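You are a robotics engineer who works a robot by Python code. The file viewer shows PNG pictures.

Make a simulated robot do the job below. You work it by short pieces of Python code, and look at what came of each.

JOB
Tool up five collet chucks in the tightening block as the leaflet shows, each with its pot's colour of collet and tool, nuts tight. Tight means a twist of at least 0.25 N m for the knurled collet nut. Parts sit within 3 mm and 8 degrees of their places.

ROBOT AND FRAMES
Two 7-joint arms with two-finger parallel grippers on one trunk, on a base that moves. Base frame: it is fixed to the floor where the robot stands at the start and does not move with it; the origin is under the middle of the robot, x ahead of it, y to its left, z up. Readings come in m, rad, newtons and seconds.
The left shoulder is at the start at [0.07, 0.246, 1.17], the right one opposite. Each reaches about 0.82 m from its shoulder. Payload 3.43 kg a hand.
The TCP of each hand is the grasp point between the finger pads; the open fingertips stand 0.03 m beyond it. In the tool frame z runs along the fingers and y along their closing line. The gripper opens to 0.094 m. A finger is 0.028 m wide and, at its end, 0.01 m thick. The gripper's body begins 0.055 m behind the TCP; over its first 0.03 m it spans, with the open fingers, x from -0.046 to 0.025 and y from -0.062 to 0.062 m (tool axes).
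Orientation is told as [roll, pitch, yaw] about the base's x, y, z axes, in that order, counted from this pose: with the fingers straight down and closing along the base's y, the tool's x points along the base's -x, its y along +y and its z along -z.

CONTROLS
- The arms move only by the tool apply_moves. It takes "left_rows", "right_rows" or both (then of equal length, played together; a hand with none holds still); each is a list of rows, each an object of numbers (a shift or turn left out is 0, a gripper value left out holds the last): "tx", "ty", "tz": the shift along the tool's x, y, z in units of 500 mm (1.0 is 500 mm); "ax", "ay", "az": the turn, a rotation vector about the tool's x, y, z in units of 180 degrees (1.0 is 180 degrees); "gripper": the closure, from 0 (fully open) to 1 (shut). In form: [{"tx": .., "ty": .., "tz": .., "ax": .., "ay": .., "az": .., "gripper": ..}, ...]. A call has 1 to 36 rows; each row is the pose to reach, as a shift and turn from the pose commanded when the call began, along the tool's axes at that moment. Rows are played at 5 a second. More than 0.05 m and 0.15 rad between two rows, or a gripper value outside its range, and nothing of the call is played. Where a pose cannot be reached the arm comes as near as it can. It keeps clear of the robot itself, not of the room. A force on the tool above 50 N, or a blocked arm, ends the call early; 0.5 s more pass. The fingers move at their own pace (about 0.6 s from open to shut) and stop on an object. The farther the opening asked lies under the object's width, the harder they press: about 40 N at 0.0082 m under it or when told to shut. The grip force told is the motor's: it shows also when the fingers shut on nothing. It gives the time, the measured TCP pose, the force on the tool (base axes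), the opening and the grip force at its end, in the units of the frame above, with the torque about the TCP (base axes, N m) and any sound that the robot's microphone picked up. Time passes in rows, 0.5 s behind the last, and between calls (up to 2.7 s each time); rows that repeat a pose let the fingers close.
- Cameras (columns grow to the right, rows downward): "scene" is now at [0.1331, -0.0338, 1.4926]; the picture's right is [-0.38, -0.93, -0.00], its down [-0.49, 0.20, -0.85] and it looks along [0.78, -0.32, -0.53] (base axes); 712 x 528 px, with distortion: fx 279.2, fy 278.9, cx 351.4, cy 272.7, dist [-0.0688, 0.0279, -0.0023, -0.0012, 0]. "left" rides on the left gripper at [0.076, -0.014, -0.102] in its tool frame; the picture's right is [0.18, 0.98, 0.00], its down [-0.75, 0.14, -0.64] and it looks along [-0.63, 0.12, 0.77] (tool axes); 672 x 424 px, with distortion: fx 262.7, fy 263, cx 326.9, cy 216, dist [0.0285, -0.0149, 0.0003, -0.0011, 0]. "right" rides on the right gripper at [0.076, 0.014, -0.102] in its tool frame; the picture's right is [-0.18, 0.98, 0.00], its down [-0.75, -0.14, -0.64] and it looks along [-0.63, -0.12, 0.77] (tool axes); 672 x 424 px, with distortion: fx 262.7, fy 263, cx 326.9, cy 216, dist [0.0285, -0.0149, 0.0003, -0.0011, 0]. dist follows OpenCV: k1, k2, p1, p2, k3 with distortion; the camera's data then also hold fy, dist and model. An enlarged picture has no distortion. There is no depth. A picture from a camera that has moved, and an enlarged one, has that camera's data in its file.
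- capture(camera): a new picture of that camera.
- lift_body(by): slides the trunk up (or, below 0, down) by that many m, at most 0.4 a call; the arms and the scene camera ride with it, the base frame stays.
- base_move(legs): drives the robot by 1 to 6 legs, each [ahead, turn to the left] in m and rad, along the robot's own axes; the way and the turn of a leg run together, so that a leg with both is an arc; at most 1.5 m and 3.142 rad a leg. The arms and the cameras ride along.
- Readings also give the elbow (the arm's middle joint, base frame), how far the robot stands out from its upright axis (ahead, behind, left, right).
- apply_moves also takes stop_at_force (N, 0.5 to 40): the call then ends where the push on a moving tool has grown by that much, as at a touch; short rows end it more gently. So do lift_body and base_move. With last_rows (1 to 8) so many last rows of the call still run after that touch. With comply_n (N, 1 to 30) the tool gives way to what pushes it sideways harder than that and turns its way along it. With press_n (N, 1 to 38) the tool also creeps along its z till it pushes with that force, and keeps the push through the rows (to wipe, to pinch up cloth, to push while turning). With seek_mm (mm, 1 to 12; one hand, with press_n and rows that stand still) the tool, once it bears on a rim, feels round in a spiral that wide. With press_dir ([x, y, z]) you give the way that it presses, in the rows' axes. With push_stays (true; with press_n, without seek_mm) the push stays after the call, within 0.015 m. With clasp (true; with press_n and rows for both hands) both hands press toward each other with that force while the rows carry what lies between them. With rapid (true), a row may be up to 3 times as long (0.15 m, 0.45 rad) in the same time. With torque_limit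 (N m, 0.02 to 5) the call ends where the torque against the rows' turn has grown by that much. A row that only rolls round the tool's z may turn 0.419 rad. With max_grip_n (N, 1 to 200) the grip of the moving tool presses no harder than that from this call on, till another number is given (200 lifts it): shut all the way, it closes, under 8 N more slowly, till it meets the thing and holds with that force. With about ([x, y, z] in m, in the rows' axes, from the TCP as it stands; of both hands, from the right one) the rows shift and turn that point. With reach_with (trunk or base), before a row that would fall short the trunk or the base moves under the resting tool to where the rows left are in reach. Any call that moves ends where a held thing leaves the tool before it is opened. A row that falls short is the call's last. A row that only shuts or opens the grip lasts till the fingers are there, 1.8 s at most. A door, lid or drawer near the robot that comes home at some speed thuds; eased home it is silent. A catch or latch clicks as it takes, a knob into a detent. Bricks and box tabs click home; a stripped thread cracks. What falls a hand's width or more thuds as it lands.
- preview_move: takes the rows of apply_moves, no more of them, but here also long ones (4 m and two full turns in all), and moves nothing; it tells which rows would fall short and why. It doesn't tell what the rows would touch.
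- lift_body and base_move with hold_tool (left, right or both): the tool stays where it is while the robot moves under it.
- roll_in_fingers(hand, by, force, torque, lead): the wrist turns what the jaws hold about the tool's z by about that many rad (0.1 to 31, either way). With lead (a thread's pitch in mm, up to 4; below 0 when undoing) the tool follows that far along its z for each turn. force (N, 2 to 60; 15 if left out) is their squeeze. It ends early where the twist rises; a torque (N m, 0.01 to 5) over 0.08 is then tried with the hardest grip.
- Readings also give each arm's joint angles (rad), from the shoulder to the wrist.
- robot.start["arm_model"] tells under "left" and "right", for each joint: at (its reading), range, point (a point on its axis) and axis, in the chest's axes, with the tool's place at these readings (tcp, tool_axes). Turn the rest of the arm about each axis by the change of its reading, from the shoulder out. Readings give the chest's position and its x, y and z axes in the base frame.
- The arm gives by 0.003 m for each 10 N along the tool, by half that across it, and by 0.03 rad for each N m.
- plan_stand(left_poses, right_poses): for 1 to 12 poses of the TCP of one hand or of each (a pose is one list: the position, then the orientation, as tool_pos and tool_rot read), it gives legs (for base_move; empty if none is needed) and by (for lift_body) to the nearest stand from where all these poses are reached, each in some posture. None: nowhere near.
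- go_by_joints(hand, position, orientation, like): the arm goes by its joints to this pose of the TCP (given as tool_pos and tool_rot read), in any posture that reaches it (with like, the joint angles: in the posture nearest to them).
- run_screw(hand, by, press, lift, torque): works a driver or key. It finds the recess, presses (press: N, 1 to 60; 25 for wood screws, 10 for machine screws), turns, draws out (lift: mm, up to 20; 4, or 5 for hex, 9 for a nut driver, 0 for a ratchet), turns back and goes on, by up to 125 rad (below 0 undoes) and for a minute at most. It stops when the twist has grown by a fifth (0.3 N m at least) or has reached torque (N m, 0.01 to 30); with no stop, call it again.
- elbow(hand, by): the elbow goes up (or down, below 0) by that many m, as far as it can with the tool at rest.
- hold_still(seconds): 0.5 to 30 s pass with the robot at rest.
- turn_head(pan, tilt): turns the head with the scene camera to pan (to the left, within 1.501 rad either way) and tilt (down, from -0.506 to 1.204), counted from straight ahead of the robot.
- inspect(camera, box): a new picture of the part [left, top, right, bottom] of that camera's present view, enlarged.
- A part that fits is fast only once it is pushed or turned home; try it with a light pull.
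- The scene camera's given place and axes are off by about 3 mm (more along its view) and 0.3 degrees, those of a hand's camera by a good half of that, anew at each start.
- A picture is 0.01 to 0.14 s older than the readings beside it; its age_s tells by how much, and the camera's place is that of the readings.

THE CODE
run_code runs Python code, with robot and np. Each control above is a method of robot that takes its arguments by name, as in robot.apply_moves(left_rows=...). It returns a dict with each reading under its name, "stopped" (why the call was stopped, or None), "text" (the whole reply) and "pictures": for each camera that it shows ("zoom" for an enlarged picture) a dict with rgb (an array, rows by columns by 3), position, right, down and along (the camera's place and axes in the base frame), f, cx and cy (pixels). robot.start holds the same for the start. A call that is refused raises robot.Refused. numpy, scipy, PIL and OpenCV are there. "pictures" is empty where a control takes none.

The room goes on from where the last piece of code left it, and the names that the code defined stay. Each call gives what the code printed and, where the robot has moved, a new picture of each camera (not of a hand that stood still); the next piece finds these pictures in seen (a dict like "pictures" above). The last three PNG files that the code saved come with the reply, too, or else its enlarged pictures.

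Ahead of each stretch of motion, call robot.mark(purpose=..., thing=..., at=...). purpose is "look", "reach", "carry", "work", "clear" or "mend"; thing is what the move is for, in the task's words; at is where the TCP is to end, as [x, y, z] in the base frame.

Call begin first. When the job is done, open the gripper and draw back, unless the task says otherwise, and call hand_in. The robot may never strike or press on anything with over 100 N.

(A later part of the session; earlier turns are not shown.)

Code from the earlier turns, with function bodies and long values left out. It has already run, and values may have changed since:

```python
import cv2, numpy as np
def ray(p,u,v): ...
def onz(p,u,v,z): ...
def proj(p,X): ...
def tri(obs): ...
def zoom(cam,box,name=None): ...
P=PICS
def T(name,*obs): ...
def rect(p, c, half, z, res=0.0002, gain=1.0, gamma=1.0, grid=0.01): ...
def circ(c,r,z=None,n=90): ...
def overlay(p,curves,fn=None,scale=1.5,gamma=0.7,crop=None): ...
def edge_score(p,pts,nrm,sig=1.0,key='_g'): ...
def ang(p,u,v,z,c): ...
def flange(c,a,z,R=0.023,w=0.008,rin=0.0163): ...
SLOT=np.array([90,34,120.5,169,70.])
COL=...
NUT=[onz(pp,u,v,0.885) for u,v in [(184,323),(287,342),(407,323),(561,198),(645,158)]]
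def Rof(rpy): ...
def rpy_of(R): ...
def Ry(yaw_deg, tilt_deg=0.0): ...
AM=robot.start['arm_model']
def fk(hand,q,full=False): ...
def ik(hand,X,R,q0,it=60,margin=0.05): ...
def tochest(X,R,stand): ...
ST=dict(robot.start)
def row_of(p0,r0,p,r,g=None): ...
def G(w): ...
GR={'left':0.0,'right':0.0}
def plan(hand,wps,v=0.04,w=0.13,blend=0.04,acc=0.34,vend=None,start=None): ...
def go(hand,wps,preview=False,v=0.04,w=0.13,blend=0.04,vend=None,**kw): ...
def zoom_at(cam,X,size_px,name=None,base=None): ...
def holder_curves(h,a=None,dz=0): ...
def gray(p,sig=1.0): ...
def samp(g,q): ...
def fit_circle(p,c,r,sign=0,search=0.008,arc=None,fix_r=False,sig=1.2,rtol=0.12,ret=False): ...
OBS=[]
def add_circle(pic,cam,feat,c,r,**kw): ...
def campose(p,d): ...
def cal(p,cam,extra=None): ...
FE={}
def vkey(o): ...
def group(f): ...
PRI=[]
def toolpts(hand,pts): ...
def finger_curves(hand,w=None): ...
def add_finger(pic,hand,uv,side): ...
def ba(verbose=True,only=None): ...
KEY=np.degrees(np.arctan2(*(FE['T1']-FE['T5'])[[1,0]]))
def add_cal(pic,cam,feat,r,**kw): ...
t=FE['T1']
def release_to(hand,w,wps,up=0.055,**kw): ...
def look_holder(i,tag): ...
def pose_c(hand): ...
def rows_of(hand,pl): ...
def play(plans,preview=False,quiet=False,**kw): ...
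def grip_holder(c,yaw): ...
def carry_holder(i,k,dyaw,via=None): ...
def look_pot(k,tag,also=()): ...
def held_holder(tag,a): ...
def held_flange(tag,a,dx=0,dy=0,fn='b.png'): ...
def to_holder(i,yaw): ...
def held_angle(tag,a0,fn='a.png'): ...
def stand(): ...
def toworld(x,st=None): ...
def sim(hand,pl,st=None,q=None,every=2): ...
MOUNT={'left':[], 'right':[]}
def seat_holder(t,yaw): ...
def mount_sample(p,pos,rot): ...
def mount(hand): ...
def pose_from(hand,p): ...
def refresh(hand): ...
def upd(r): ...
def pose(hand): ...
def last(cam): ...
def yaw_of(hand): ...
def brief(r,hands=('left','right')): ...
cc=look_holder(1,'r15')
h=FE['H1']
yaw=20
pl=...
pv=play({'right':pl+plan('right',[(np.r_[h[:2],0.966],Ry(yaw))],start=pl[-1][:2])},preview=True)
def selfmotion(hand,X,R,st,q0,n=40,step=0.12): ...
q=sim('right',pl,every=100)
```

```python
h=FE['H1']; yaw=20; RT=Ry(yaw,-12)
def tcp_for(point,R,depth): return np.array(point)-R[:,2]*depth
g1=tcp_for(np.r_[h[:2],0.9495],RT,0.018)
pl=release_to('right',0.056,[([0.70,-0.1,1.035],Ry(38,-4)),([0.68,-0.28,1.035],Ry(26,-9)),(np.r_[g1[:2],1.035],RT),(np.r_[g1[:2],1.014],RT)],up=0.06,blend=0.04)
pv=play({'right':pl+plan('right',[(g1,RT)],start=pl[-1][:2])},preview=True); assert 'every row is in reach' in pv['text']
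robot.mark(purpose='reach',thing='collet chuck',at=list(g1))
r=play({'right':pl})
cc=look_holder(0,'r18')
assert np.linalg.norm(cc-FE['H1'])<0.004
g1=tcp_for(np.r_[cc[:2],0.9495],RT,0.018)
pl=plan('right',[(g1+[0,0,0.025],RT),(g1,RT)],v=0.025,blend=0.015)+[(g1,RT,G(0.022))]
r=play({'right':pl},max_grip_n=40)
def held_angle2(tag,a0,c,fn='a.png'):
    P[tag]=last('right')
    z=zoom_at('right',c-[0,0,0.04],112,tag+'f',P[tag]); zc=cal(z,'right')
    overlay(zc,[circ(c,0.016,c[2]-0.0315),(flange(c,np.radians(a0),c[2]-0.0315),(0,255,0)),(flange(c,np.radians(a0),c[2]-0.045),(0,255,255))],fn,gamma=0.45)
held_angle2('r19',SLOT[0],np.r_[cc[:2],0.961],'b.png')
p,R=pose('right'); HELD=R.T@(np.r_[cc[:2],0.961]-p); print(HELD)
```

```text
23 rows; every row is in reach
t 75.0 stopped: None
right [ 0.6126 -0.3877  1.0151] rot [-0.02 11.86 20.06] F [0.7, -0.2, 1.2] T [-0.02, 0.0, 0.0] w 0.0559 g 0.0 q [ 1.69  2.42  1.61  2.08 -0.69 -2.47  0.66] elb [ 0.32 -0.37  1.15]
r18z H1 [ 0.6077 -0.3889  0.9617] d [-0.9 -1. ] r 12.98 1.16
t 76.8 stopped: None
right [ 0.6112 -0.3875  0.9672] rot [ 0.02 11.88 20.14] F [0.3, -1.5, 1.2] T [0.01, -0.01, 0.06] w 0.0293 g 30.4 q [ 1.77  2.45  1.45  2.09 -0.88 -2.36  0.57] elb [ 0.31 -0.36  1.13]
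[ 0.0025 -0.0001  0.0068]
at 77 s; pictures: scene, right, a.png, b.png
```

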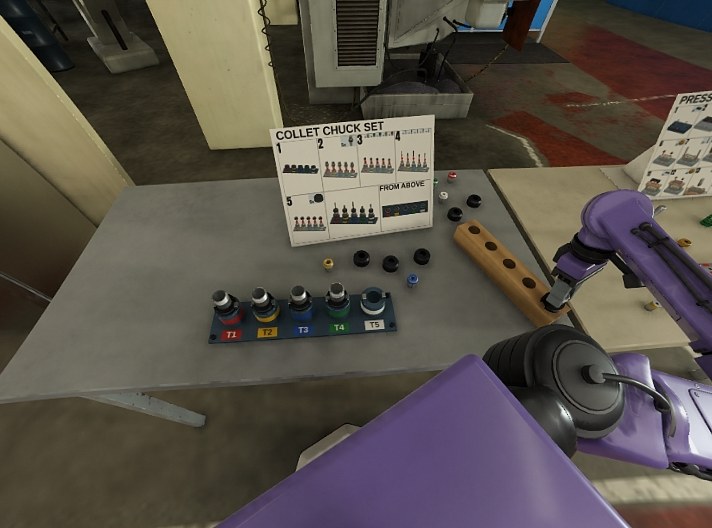

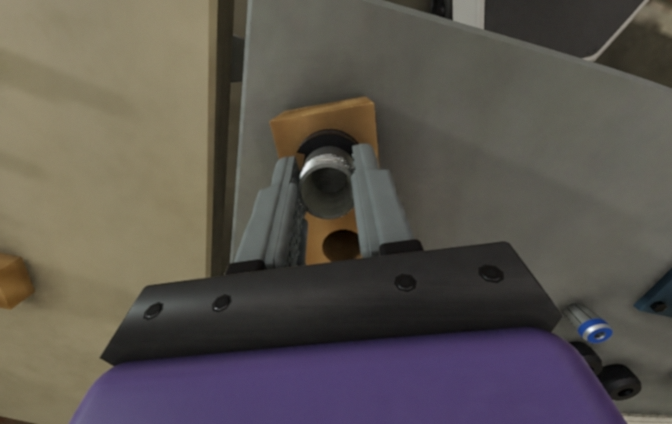

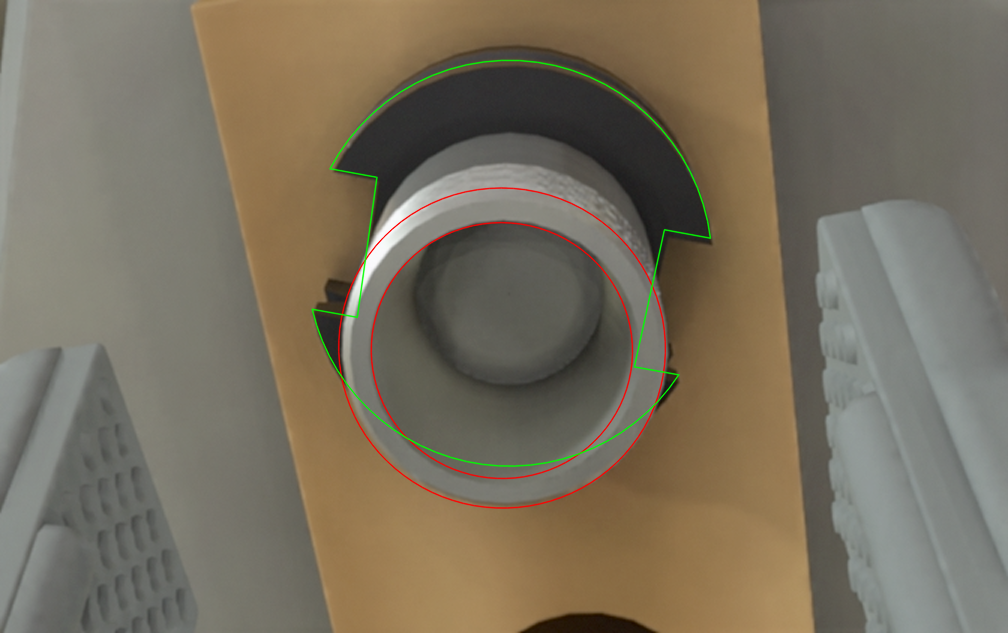

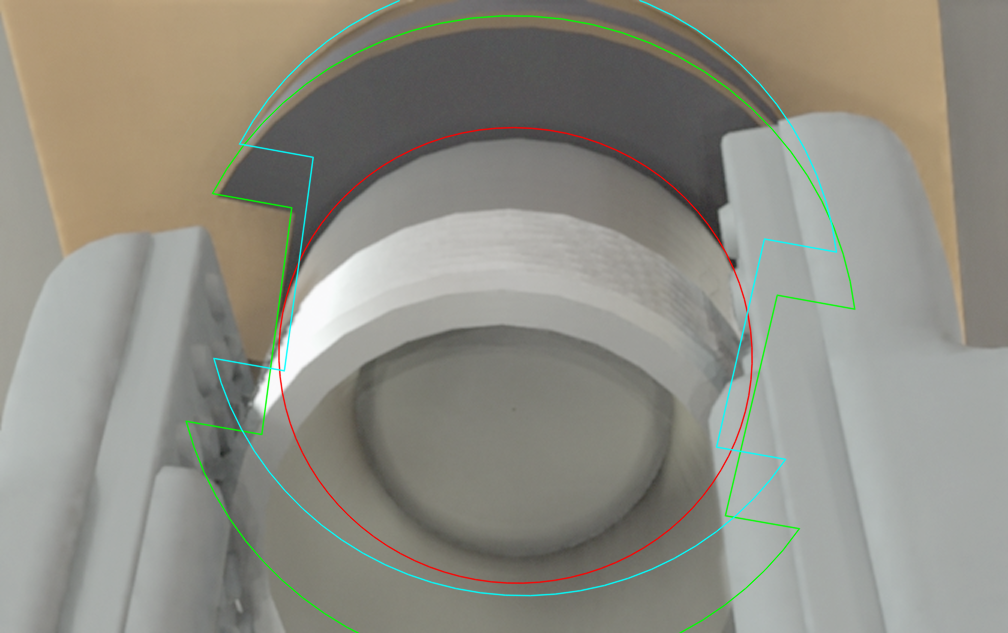

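```python
yaw=20+KEY-(SLOT[0]-1.5); RT2=Ry(yaw,-12); p,R=pose('right')
t5=np.array([0.6820,0.0163]); off=RT2@HELD
tgt=np.r_[t5-off[:2],1.04]
wps=[(p+[0,0,0.092],RT),([0.68,-0.25,1.06],RT),(tgt+[0,0,0.02],RT2),(tgt,RT2)]
pv=go('right',wps,preview=True,blend=0.03); assert 'every row is in reach' in pv['text']
robot.mark(purpose='carry',thing='collet chuck',at=list(np.r_[tgt[:2],0.972]))
r=go('right',wps,blend=0.03)
look_pot(4,'r20')
p,R=pose('right')
held_angle2('r20',KEY,p+R@HELD,'b.png')
z=zoom_at('scene',p-[0,0,0.06],90,'s20')
overlay(cal(z,'scene'),[np.array([p+R@HELD,p+R@HELD-[0,0,0.12]]),circ(p+R@HELD-[0,0,0.095],0.0088),circ(FE['T5'],0.0163)],'c.png')
```

```text
16 rows; every row is in reach
t 80.4 stopped: None
right [0.6869 0.0187 1.0397] rot [-0.02 12.33 17.99] F [0.6, 0.5, -4.7] T [0.03, 0.01, 0.01] w 0.0293 g 40.4 q [ 1.3   1.21  2.02  2.2  -0.42 -2.41  2.04] elb [ 0.63 -0.28  1.15]
r20z T5 [0.6821 0.0143 0.9196] d [-1.  -2.5] r 15.99 0.54
at 80 s; pictures: scene, right, a.png, b.png, c.png
```

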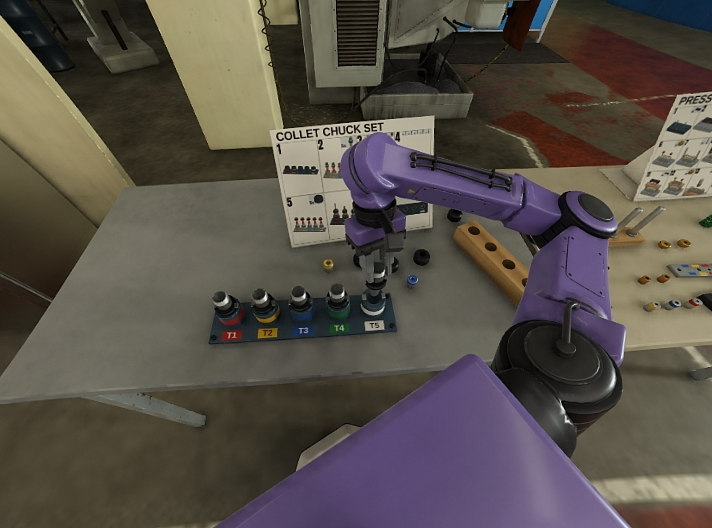

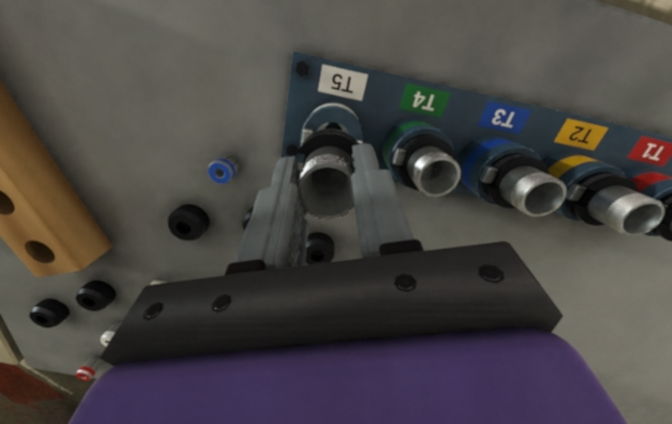

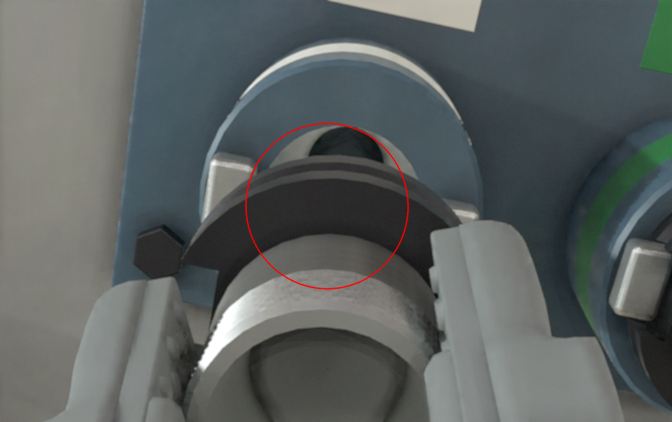

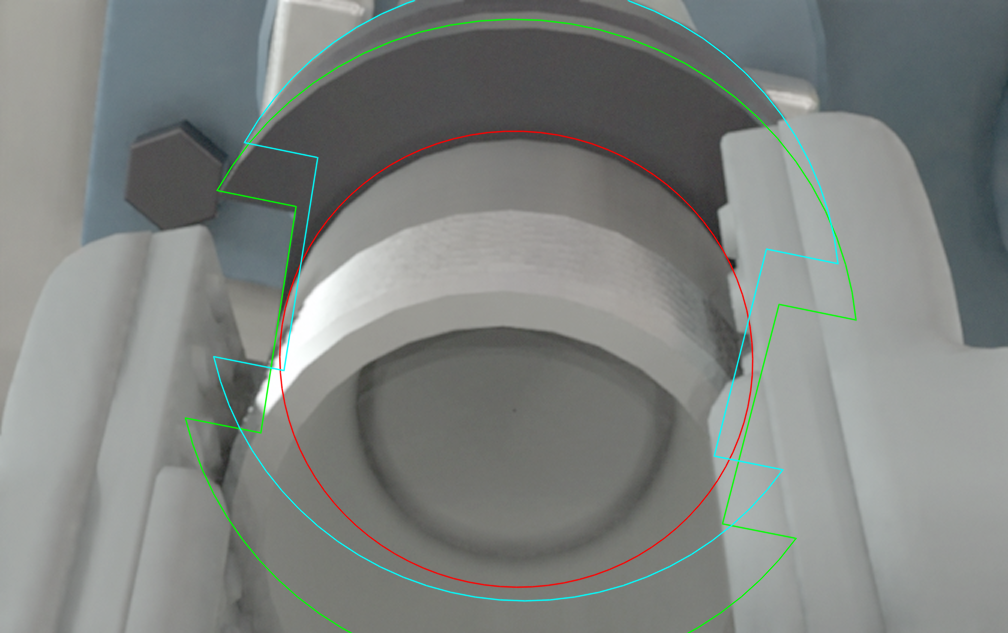

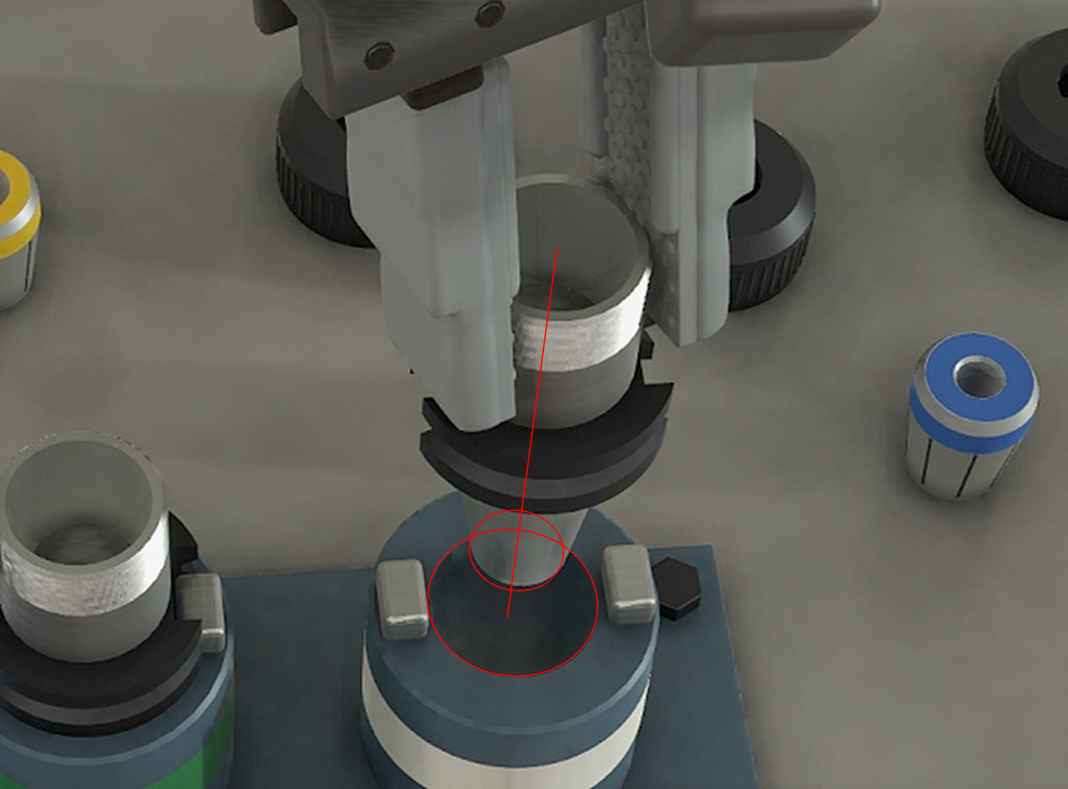

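```python
OBS.pop()
t5=np.array([0.6824,0.0166]); xy=t5-(RT2@HELD)[:2]
r=go('right',[(np.r_[xy,1.015],RT2),(np.r_[xy,0.966],RT2)],v=0.02,blend=0.01,stop_at_force=12)
P['s21']=last('scene')
z=zoom_at('scene',FE['T5']+[0,0.03,0.02],100,'s21z')
z=zoom_at('scene',(COL['yellow']+NUT[0])/2,80,'s21y')
z=zoom_at('scene',COL['blue'],60,'s21b')
```

```text
t 84.2 stopped: stopped in row 7 (right hand): the force on the tool changed by as much as was asked; the commanded pose now lies on the row's line, as far along as the tool got
right [0.686  0.0166 0.9734] rot [ 0.36 12.01 18.18] F [-1.1, 2.1, -3.5] T [0.13, 0.05, 0.03] w 0.0293 g 39.6 q [ 1.01  1.22  2.11  2.22 -0.73 -2.24  1.86] elb [ 0.62 -0.29  1.12]
at 84 s; pictures: scene, right, 161_zoom.png, 163_zoom.png, 165_zoom.png
```

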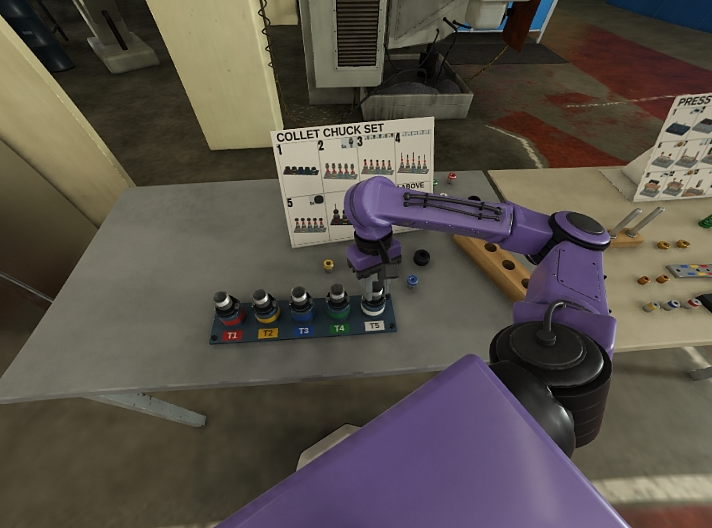

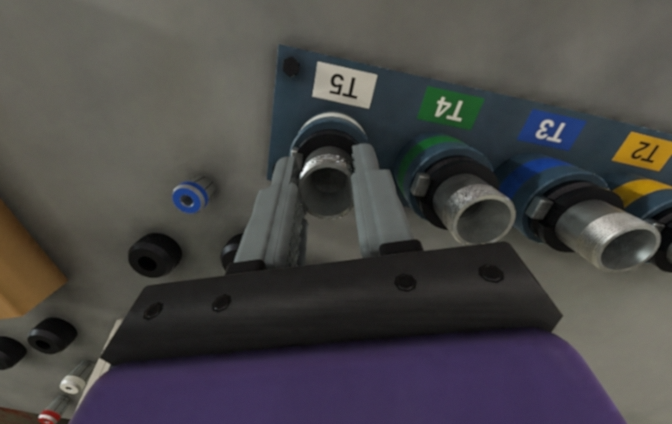

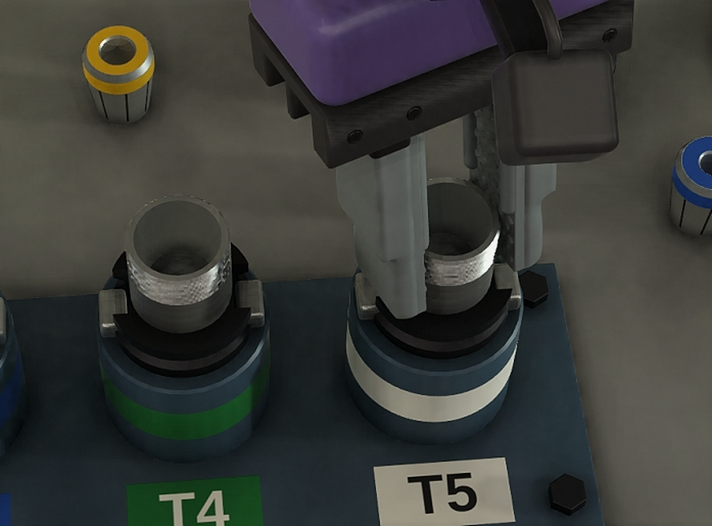

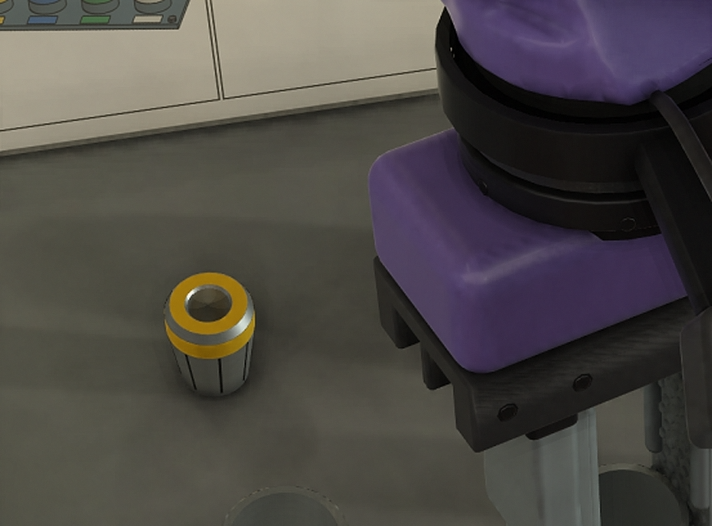

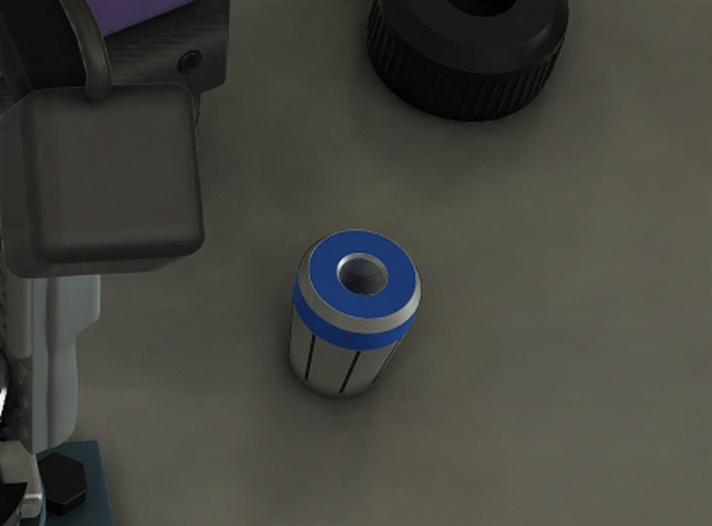

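```python
P['r21']=last('right')
z=zoom_at('right',COL['blue'],112,'r21b',P['r21'])
FE['blue']=COL['blue']+[0.003,-0.003,0]; FE['yellow']=COL['yellow']+[0.003,-0.003,0]
def collet_curves(c):
    return [circ(c,0.0105),circ(c,0.013,c[2]-0.003),(circ(c,0.013,c[2]-0.009),(0,255,0)),(circ(c,0.009,c[2]-0.034),(0,255,255))]
X,e=tri([(cal(P['s21b'],'scene'),362.5,273.5),(cal(P['r21b'],'right'),*proj(cal(P['r21b'],'right'),FE['blue'])[0])]); print(X,e)
overlay(cal(P['r21b'],'right'),collet_curves(FE['blue']),'a.png')
overlay(cal(P['s21b'],'scene'),collet_curves(FE['blue']),'b.png')
```

```text
[ 0.7449 -0.0993  0.8832] [0.00027245019809633375, 0.0002724501980961233]
at 84 s; pictures: a.png, b.png
```

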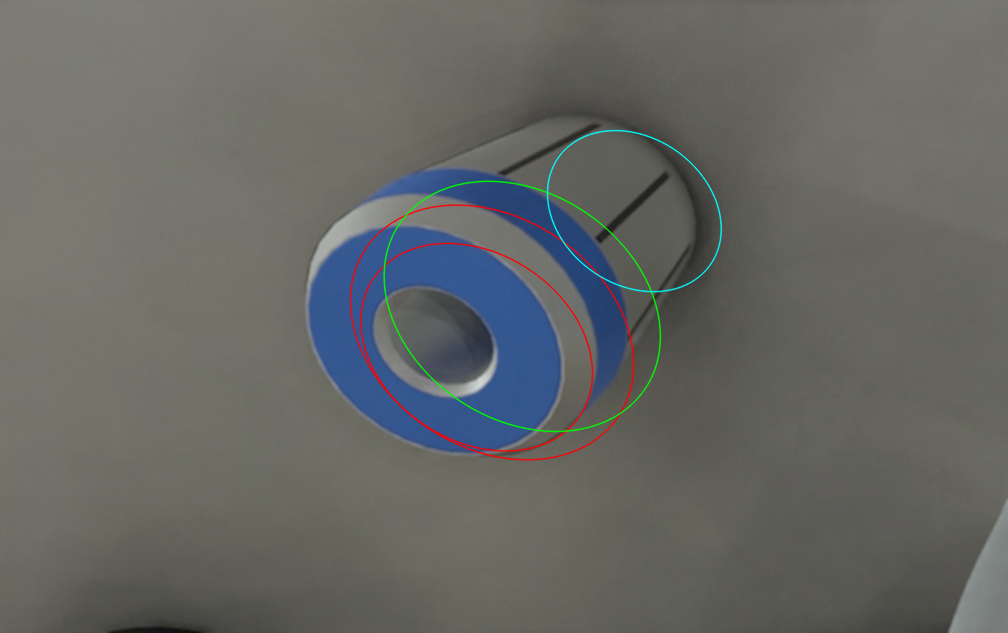

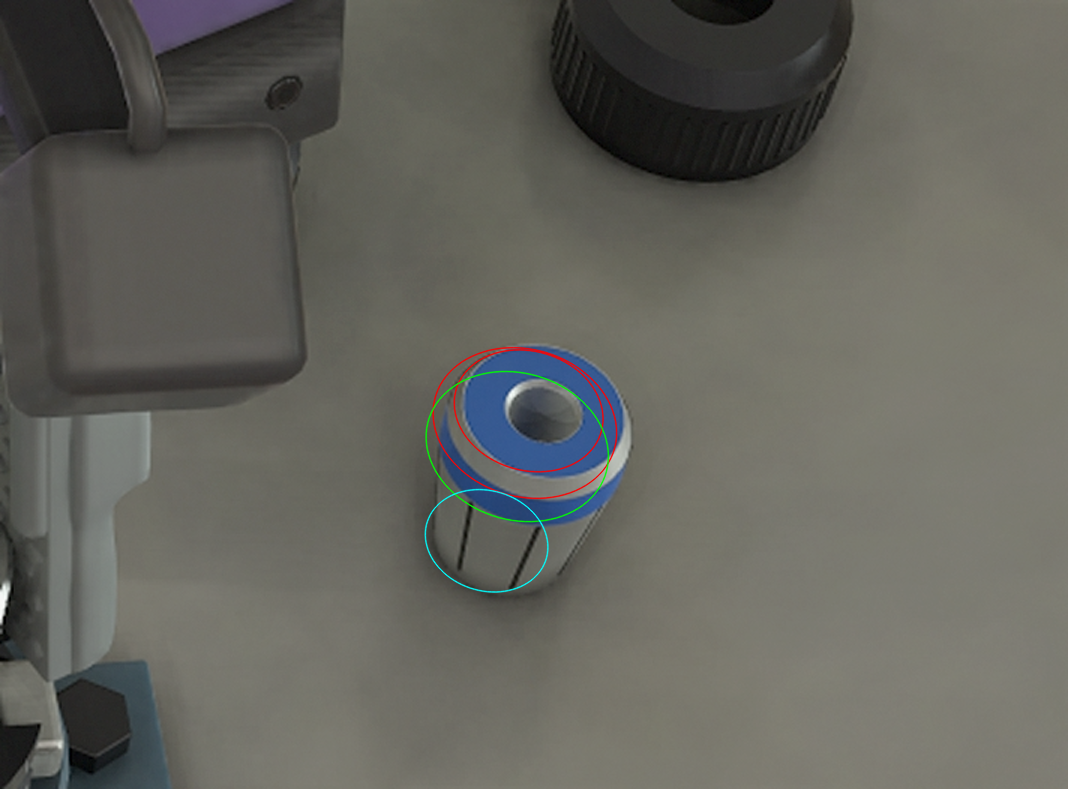

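```python
def obs_manual(pic,cam,feat,u,v,s=1): OBS.append(dict(pic=pic,cam=cam,feat=feat,u=u,v=v,s=s))
X,e=tri([(cal(P['s21b'],'scene'),362.5,273.5),(cal(P['r21b'],'right'),436/1.5,341/1.5)]); print(X,e)
FE['blue']=X
cb,rb=add_cal('r21b','right','blue',0.0112,search=0.001,rtol=0.06)
cb2,rb2=add_cal('s21b','scene','blue',0.0112,search=0.001,rtol=0.06)
FE['yellow']=onz(cal(P['s21y'],'scene'),209,303,X[2])
add_cal('s21y','scene','yellow',0.0112,search=0.001,rtol=0.06)
for i in range(5): FE['N%d'%(i+1)]=FE['T%d'%(i+1)]+[0,0,0.0472]
z=zoom_at('right',FE['N4'],150,'r21n4',P['r21']); add_cal('r21n4','right','N4',0.0131,sign=1,search=0.002)
z=zoom_at('right',FE['N3'],150,'r21n3',P['r21']); add_cal('r21n3','right','N3',0.0131,sign=1,search=0.002)
z=zoom_at('scene',FE['N2'],130,'s21n',P['s21'])
for i in (1,2,3): add_cal('s21n','scene','N%d'%i,0.0131,sign=1,search=0.002)
add_cal('s21z','scene','N4',0.0131,sign=1,search=0.002)
ba()
def collet_curves(c):
    return [circ(c,0.0112),circ(c,0.013,c[2]-0.003),(circ(c,0.013,c[2]-0.009),(0,255,0)),(circ(c,0.009,c[2]-0.034),(0,255,255))]
overlay(cal(P['r21b'],'right'),collet_curves(FE['blue']),'a.png')
overlay(cal(P['s21n'],'scene'),sum([holder_curves(FE['N%d'%i],KEY) for i in (1,2,3)],[]),'b.png')
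```

```text
[ 0.7351 -0.0937  0.8995] [0.00031823028203928133, 0.0003182302820391955]
r21b blue [ 0.7355 -0.094   0.8995] d [ 0.4 -0.3] r 11.08 1.74
s21b blue [ 0.7346 -0.0934  0.8995] d [-0.4  0.3] r 11.13 1.82
s21y yellow [0.8125 0.1092 0.8995] d [0.2 0.3] r 11.22 1.95
r21n4 N4 [0.6875 0.0983 0.9668] d [-0.2 -0.4] r 13.34 1.65
r21n3 N3 [0.6922 0.181  0.9668] d [-0.1  0.3] r 13.34 1.22
s21n N1 [0.6996 0.3416 0.9668] d [-1.9 -2.9] r 12.76 1.43
s21n N2 [0.6952 0.2599 0.9667] d [-1.8 -2.7] r 13.08 1.46
s21n N3 [0.6912 0.18   0.9668] d [-1.1 -0.6] r 13.2 1.8
s21z N4 [0.6867 0.0984 0.9668] d [-1.  -0.3] r 13.22 1.44
H1 [ 0.6082 -0.3888  0.961 ] [0.5 0.4 1.1]
H2 [ 0.6704 -0.3668  0.961 ] [0.4 0.4 1.1]
H3 [ 0.7326 -0.3446  0.9611] [0.5 0.4 1.1]
H4 [ 0.7945 -0.3224  0.961 ] [0.5 0.4 1.1]
H5 [ 0.8564 -0.3003  0.961 ] [0.6 0.4 1.1]
N1 [0.6999 0.341  0.9677] [1.1 1.3 1.4]
N2 [0.6954 0.2592 0.9677] [1.  1.1 1.4]
N3 [0.6915 0.1794 0.9677] [0.8 1.  1.4]
N4 [0.687  0.0976 0.9677] [0.8 0.7 1.4]
T1 [0.7014 0.3442 0.9199] [0.5 0.5 1.2]
T2 [0.6967 0.2622 0.9199] [0.5 0.5 1.2]
T3 [0.692  0.1802 0.92  ] [0.5 0.4 1.2]
T4 [0.6872 0.0982 0.92  ] [0.5 0.4 1.2]
T5 [0.6825 0.0162 0.92  ] [0.5 0.5 1.2]
blue [ 0.737  -0.0952  0.8969] [2.7 2.4 4.7]
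yellow [0.8212 0.1085 0.8896] [38203046.3   368834.4 48962429.2]
scene [ 2.36 -0.4   0.05  3.4   2.26 -4.61] [1.3 1.4 0.9 2.  1.8 1. ]
left [-1.82  0.05 -0.27 -0.02 -1.3  -2.39] [0.9 0.9 1.1 1.9 1.8 1.3]
right [-0.38  0.09  0.27  0.82  0.27 -1.62] [0.4 0.7 0.9 1.9 1.8 1.4]
finger [0.0127 0.0018 0.0295] res mm (last) [0.2 0.1 0.  0.  0.1 0.  0.  0.  0.  0.  0.  0.1] max 0.9 cost 24.4
at 84 s; pictures: a.png, b.png
```

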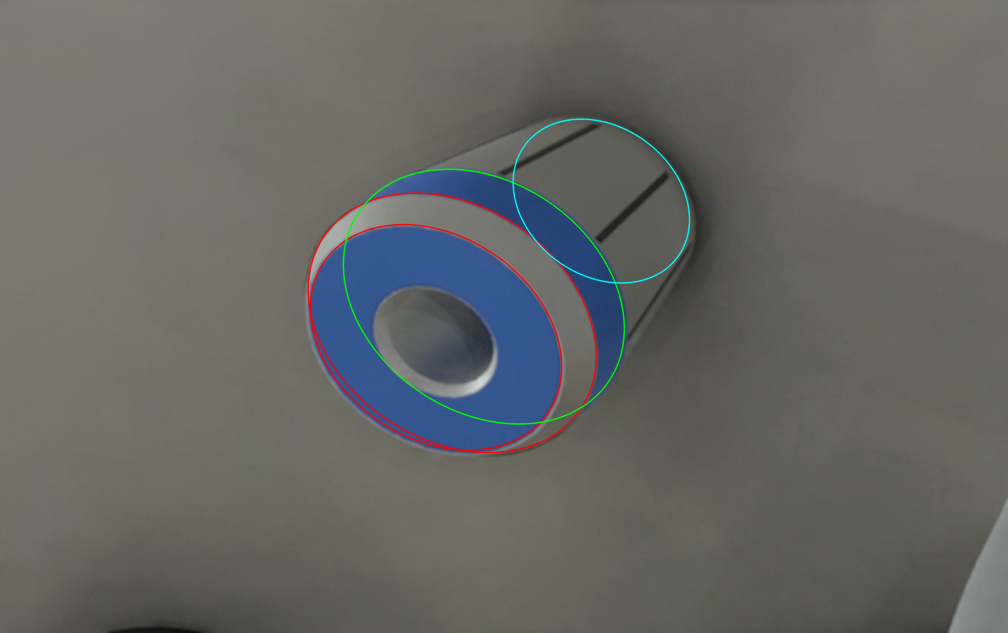

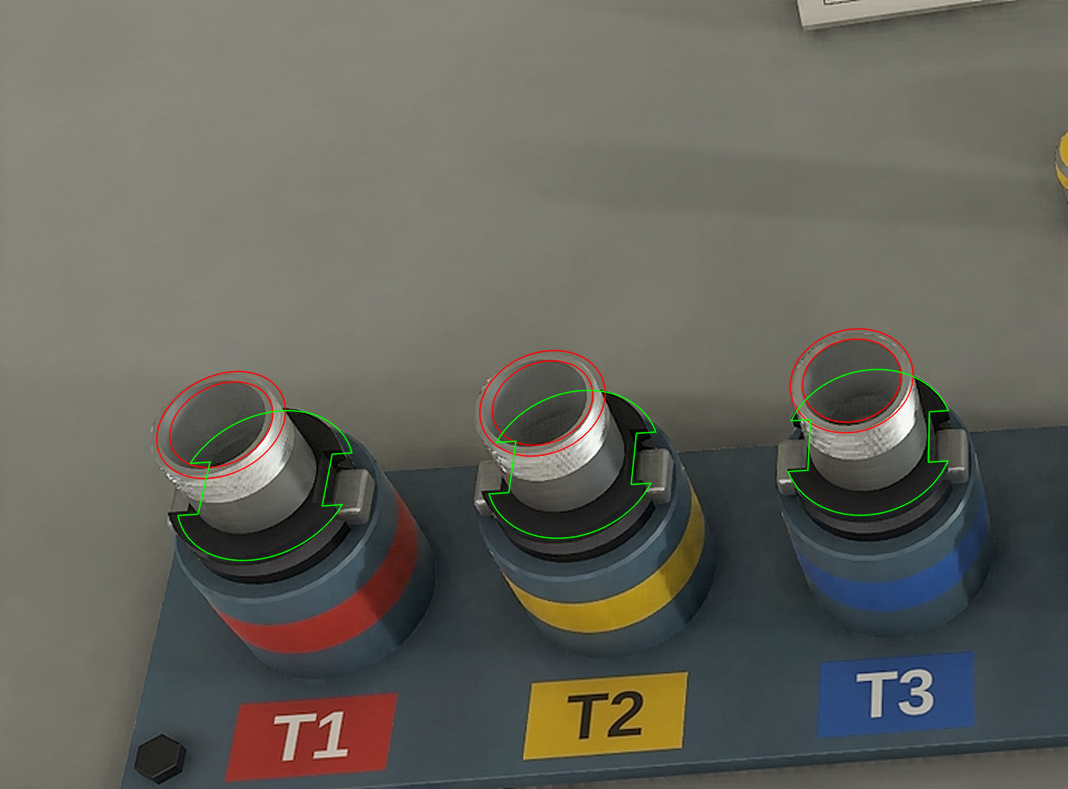

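```python
OBS[:]=[o for o in OBS if not(o['pic']=='s21n' and o['feat'] in('N1','N2'))]
ZC=0.896
PRI[:]=[(k,np.array([np.nan,np.nan,ZC]),0.001) for k in('blue','yellow','white','green','red')]
ba(only='by')
for i in range(5): FE['N%d'%(i+1)]=FE['T%d'%(i+1)]+[0,0,0.0472]
c=FE['blue']; yaw=20
p,R=pose('right')
pl=[(p,R,G(0.046))]; GR['right']=G(0.046)
pl+=plan('right',[(p+[0,0,0.05],R),(np.r_[c[:2],1.02],Ry(yaw)),(np.r_[c[:2],0.955],Ry(yaw))],blend=0.03)
q=sim('right',pl+plan('right',[(np.r_[c[:2],0.918],Ry(yaw))],start=pl[-1][:2]),every=3)
pv=play({'right':pl},preview=True); assert 'every row is in reach' in pv['text']
```

```text
blue [ 0.7375 -0.0957  0.896 ] [1.1 0.9 1. ]
yellow [0.8162 0.1085 0.896 ] [1.5 0.8 1. ]
scene [ 2.36 -0.43  0.07  3.33  2.31 -4.6 ] [1.3 1.3 0.9 2.  1.8 1. ]
left [-1.82  0.04 -0.26 -0.01 -1.3  -2.38] [0.9 0.9 1.1 1.9 1.8 1.3]
right [-0.38  0.06  0.29  0.81  0.33 -1.68] [0.4 0.6 0.9 1.9 1.8 1.4]
finger [0.0127 0.0018 0.0295] res mm (last) [0.1 0.1 0.2 0.1 0.  0.  0.1 0.  0.  0.  0.  0.1] max 0.9 cost 24.4
0 [0.686 0.017 0.973] err 0.0000 q [ 1.01  1.22  2.11  2.21 -0.72 -2.24  1.86] elbow [ 0.62  -0.29   1.124]
3 [0.692 0.004 1.021] err 0.0000 q [ 1.14  1.27  2.12  2.22 -0.54 -2.36  1.92] elbow [ 0.617 -0.297  1.145]
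6 [ 0.736 -0.092  1.008] err 0.0000 q [ 0.96  1.68  2.23  2.25 -0.88 -1.91  1.27] elbow [ 0.531 -0.358  1.196]
9 [ 0.737 -0.096  0.955] err 0.0001 q [ 0.89  1.67  2.12  2.24 -1.07 -1.72  1.17] elbow [ 0.532 -0.357  1.192]
12 [ 0.737 -0.096  0.923] err 0.0000 q [ 0.85  1.65  2.06  2.23 -1.18 -1.63  1.14] elbow [ 0.537 -0.355  1.186]
13 [ 0.737 -0.096  0.918] err 0.0000 q [ 0.85  1.65  2.05  2.22 -1.2  -1.61  1.14] elbow [ 0.538 -0.355  1.185]
10 rows; every row is in reach
at 84 s; pictures: scene
```

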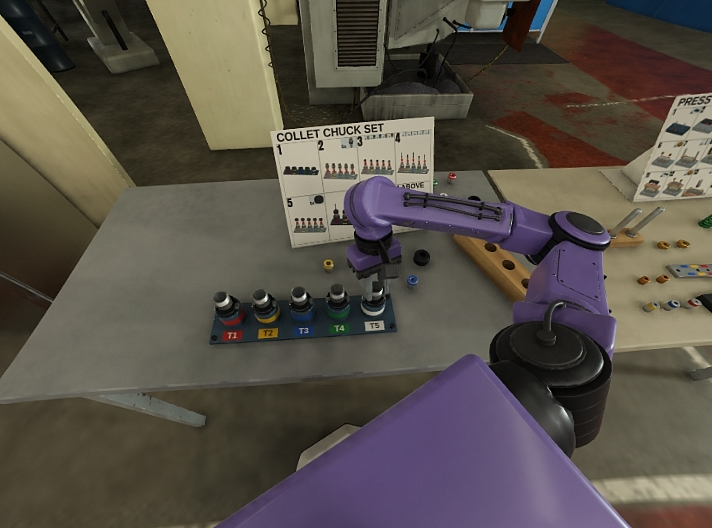

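```python
pl=[(p,R,G(0.046))]+plan('right',[(p+[0,0,0.06],R),(np.r_[c[:2],1.025],Ry(yaw)),(np.r_[c[:2],0.95],Ry(yaw))],blend=0.025)
robot.mark(purpose='reach',thing='blue collet',at=list(np.r_[c[:2],0.918]))
r=play({'right':pl})
def look_collet(name,tag,hand='right',fn='a.png'):
    P[tag]=last(hand); z=zoom_at(hand,FE[name]-[0,0,0.008],112,tag+name,P[tag])
    cc,rr=add_cal(tag+name,hand,name,0.0112,search=0.003,rtol=0.06)
    overlay(cal(z,hand),collet_curves(cc),fn); return cc
cc=look_collet('blue','r22')
```

```text
t 86.7 stopped: None
right [ 0.737  -0.0935  0.9469] rot [-0.1   0.02 20.13] F [0.3, -0.6, -0.2] T [-0.02, 0.01, -0.01] w 0.0461 g 0.1 q [ 1.05  1.66  1.95  2.25 -1.1  -1.72  1.18] elb [ 0.54 -0.36  1.19]
r22blue blue [ 0.7356 -0.0933  0.896 ] d [-1.9  2.4] r 11.23 1.76
at 87 s; pictures: scene, right, a.png
```

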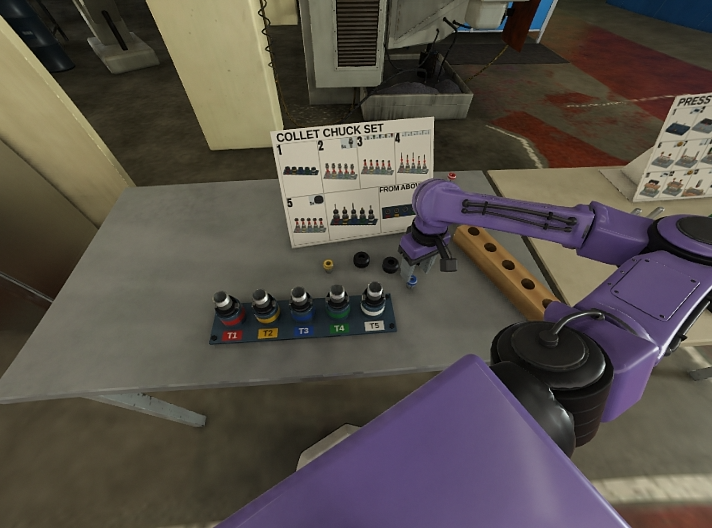

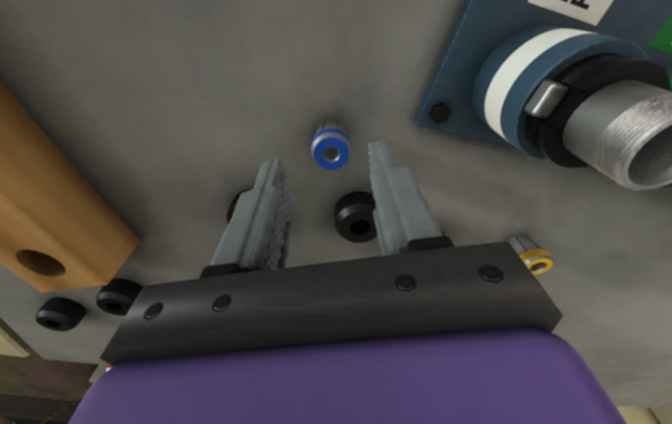

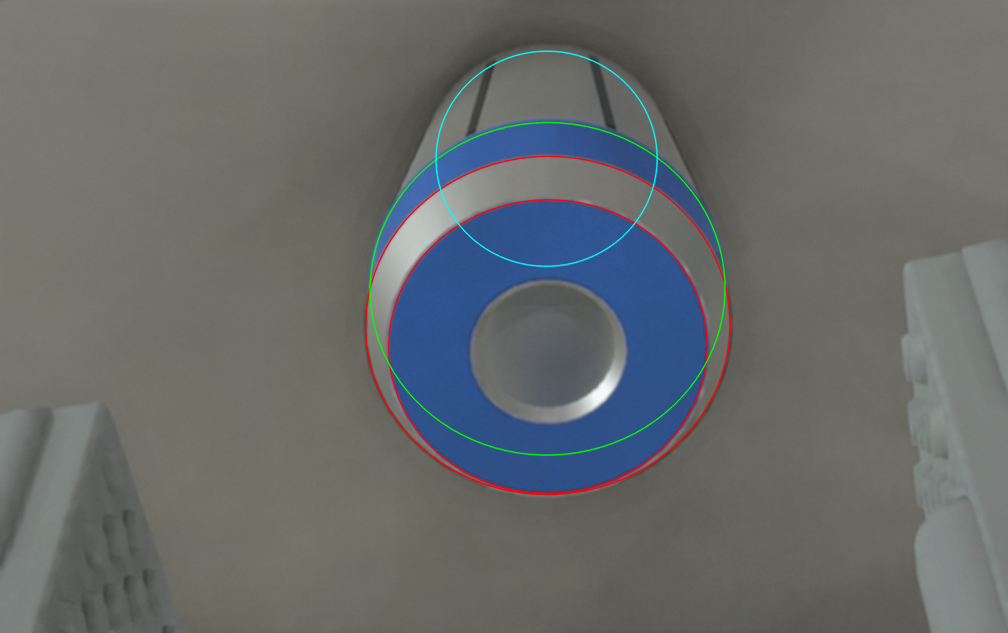

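```python
def held_collet(tag,hand='right',guess=None,fn='b.png'):
    P[tag]=last(hand); p,R=pose(hand); c=p+R@(np.array([0,0,0.022]) if guess is None else guess)
    z=zoom_at(hand,c-[0,0,0.008],112,tag+'hc',P[tag]); zc=cal(z,hand)
    cc,rr,s=fit_circle(zc,c,0.0112,search=0.002,rtol=0.06); overlay(zc,collet_curves(cc),fn,scale=1)
    print('held',R.T@(cc-p),round(rr*1000,2),round(s,2)); return R.T@(cc-p)
tgt=np.r_[cc[:2],0.9178]; RT=Ry(20)
pl=plan('right',[(tgt,RT)],v=0.02)+[(tgt,RT,G(0.016))]
r=play({'right':pl},max_grip_n=25)
p,R=pose('right'); HELD=held_collet('r23',guess=R.T@(np.r_[cc[:2],ZC]-p),fn='a.png')
assert 0.021<r['right_width']<0.028
t=FE['N3']; RT=Ry(25); tgt=np.r_[t[:2]-(RT@HELD)[:2],1.04]
wps=[(np.r_[p[:2],1.055],Ry(20)),(tgt+[0,0,0.015],RT),(tgt,RT)]
pv=go('right',wps,preview=True,blend=0.03); assert 'every row is in reach' in pv['text']
robot.mark(purpose='carry',thing='blue collet',at=list(np.r_[tgt[:2],0.998]))
r=go('right',wps,blend=0.03)
HELD=held_collet('r24',guess=HELD)
def look_nose(k,tag,hand='right',fn='c.png',half=110):
    P[tag]=last(hand); f='N%d'%k; y=yaw_of(hand); z=zoom_at(hand,FE[f],112,tag+f,P[tag]); zc=cal(z,hand)
    cc,rr,s=fit_circle(zc,FE[f],0.0132,sign=1,search=0.002,arc=(y+180-half,y+180+half),fix_r=True)
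    overlay(zc,[circ(cc,rr),circ(cc,0.016,cc[2]-0.001)],fn,scale=1); print(f,cc,'d',np.round((cc-FE[f])[:2]*1000,1),round(s,2)); return cc
n=look_nose(3,'r24')
```

```text
t 89.6 stopped: None
right [ 0.7349 -0.0954  0.9197] rot [-0.11  0.04 20.06] F [0.5, 0.1, 0.0] T [0.02, 0.0, 0.04] w 0.016 g 0.2 q [ 1.02  1.65  1.88  2.24 -1.2  -1.63  1.15] elb [ 0.54 -0.35  1.18]
held [-0.0032  0.0005  0.0237] 11.4 0.55
Traceback (most recent call last):
  File "code53", line 11, in <module>
    assert 0.021<r['right_width']<0.028
           ^^^^^^^^^^^^^^^^^^^^^^^^^^^^
AssertionError
at 90 s; pictures: scene, right, a.png
```

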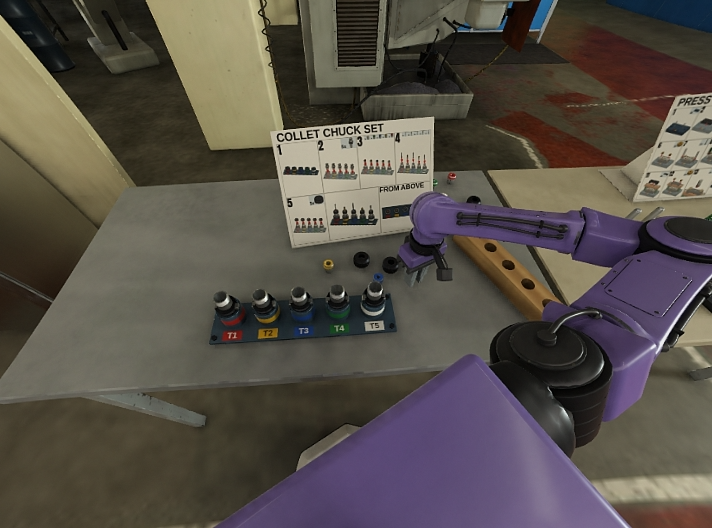

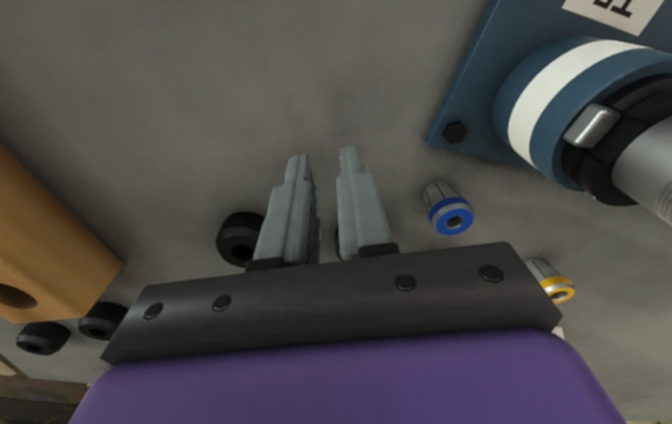

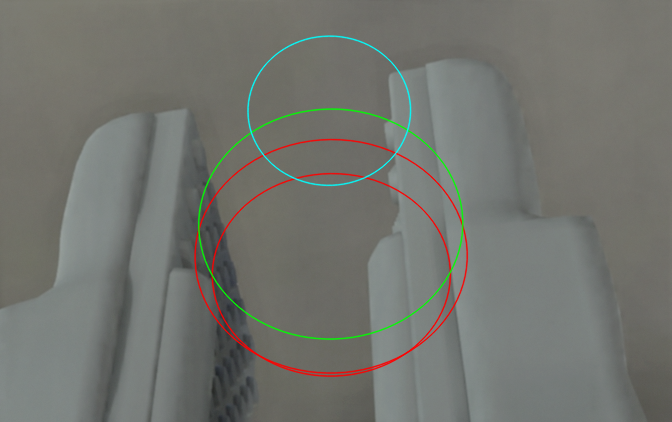

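```python
OBS[:]=[o for o in OBS if o['feat']!='blue']
print(np.array(MOUNT['right'][-8:])); print(ST['right_tool_pos'],pose('right')[0],ST['chest position'])
print(seen['right']['position'],P['r23']['position'],P['r22']['position'])
FE['blue']=onz(cal(P['r23'],'right'),454,222,ZC); print(FE['blue'])
cc=look_collet('blue','r23')
P['s23']=last('scene')
z=zoom_at('scene',cc+[0.04,-0.02,0],100,'s23b',P['s23'])
zc=cal(z,'scene')
c2,_=add_cal('s23b','scene','blue',0.0112,search=0.004,rtol=0.06)
pp=cal(P['parts1'],'scene')
NUT=[onz(pp,u,v,0.886) for u,v in [(184,323),(287,342),(407,323),(561,198),(645,158)]]; print(np.array(NUT))
overlay(zc,collet_curves(c2)+[circ(n_,0.008) for n_ in NUT],'b.png')
```

```text
[[ 0.077   0.0149 -0.1024 -0.5057 -0.6089  1.675 ]
 [ 0.0766  0.0144 -0.103  -0.503  -0.6116  1.676 ]
 [ 0.0769  0.0152 -0.104  -0.5018 -0.6098  1.6795]
 [ 0.0764  0.0142 -0.1035 -0.502  -0.6088  1.6786]
 [ 0.0765  0.0148 -0.1026 -0.5032 -0.6091  1.676 ]
 [ 0.0767  0.012  -0.1044 -0.5046 -0.6064  1.6769]
 [ 0.0755  0.0154 -0.1028 -0.5033 -0.6084  1.677 ]
 [ 0.0772  0.0122 -0.103  -0.5024 -0.6087  1.6783]]
[0.735, -0.0933, 0.9196] [ 0.7349 -0.0954  0.9197] [0.2509, 0.1056, 1.177]
[ 0.6582 -0.1084  1.0225] [ 0.6582 -0.1084  1.0225] [ 0.6603 -0.1065  1.0497]
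[ 0.7538 -0.0114  0.896 ]
r23blue blue [ 0.7541 -0.011   0.896 ] d [0.4 0.4] r 11.32 1.74
s23b blue [ 0.7552 -0.0114  0.896 ] d [ 1.4 -0. ] r 11.17 1.67
[[ 0.8346  0.0182  0.886 ]
 [ 0.8065 -0.056   0.886 ]
 [ 0.8198 -0.1461  0.886 ]
 [ 0.968  -0.2976  0.886 ]
 [ 1.021  -0.3845  0.886 ]]
at 90 s; pictures: a.png, b.png
```

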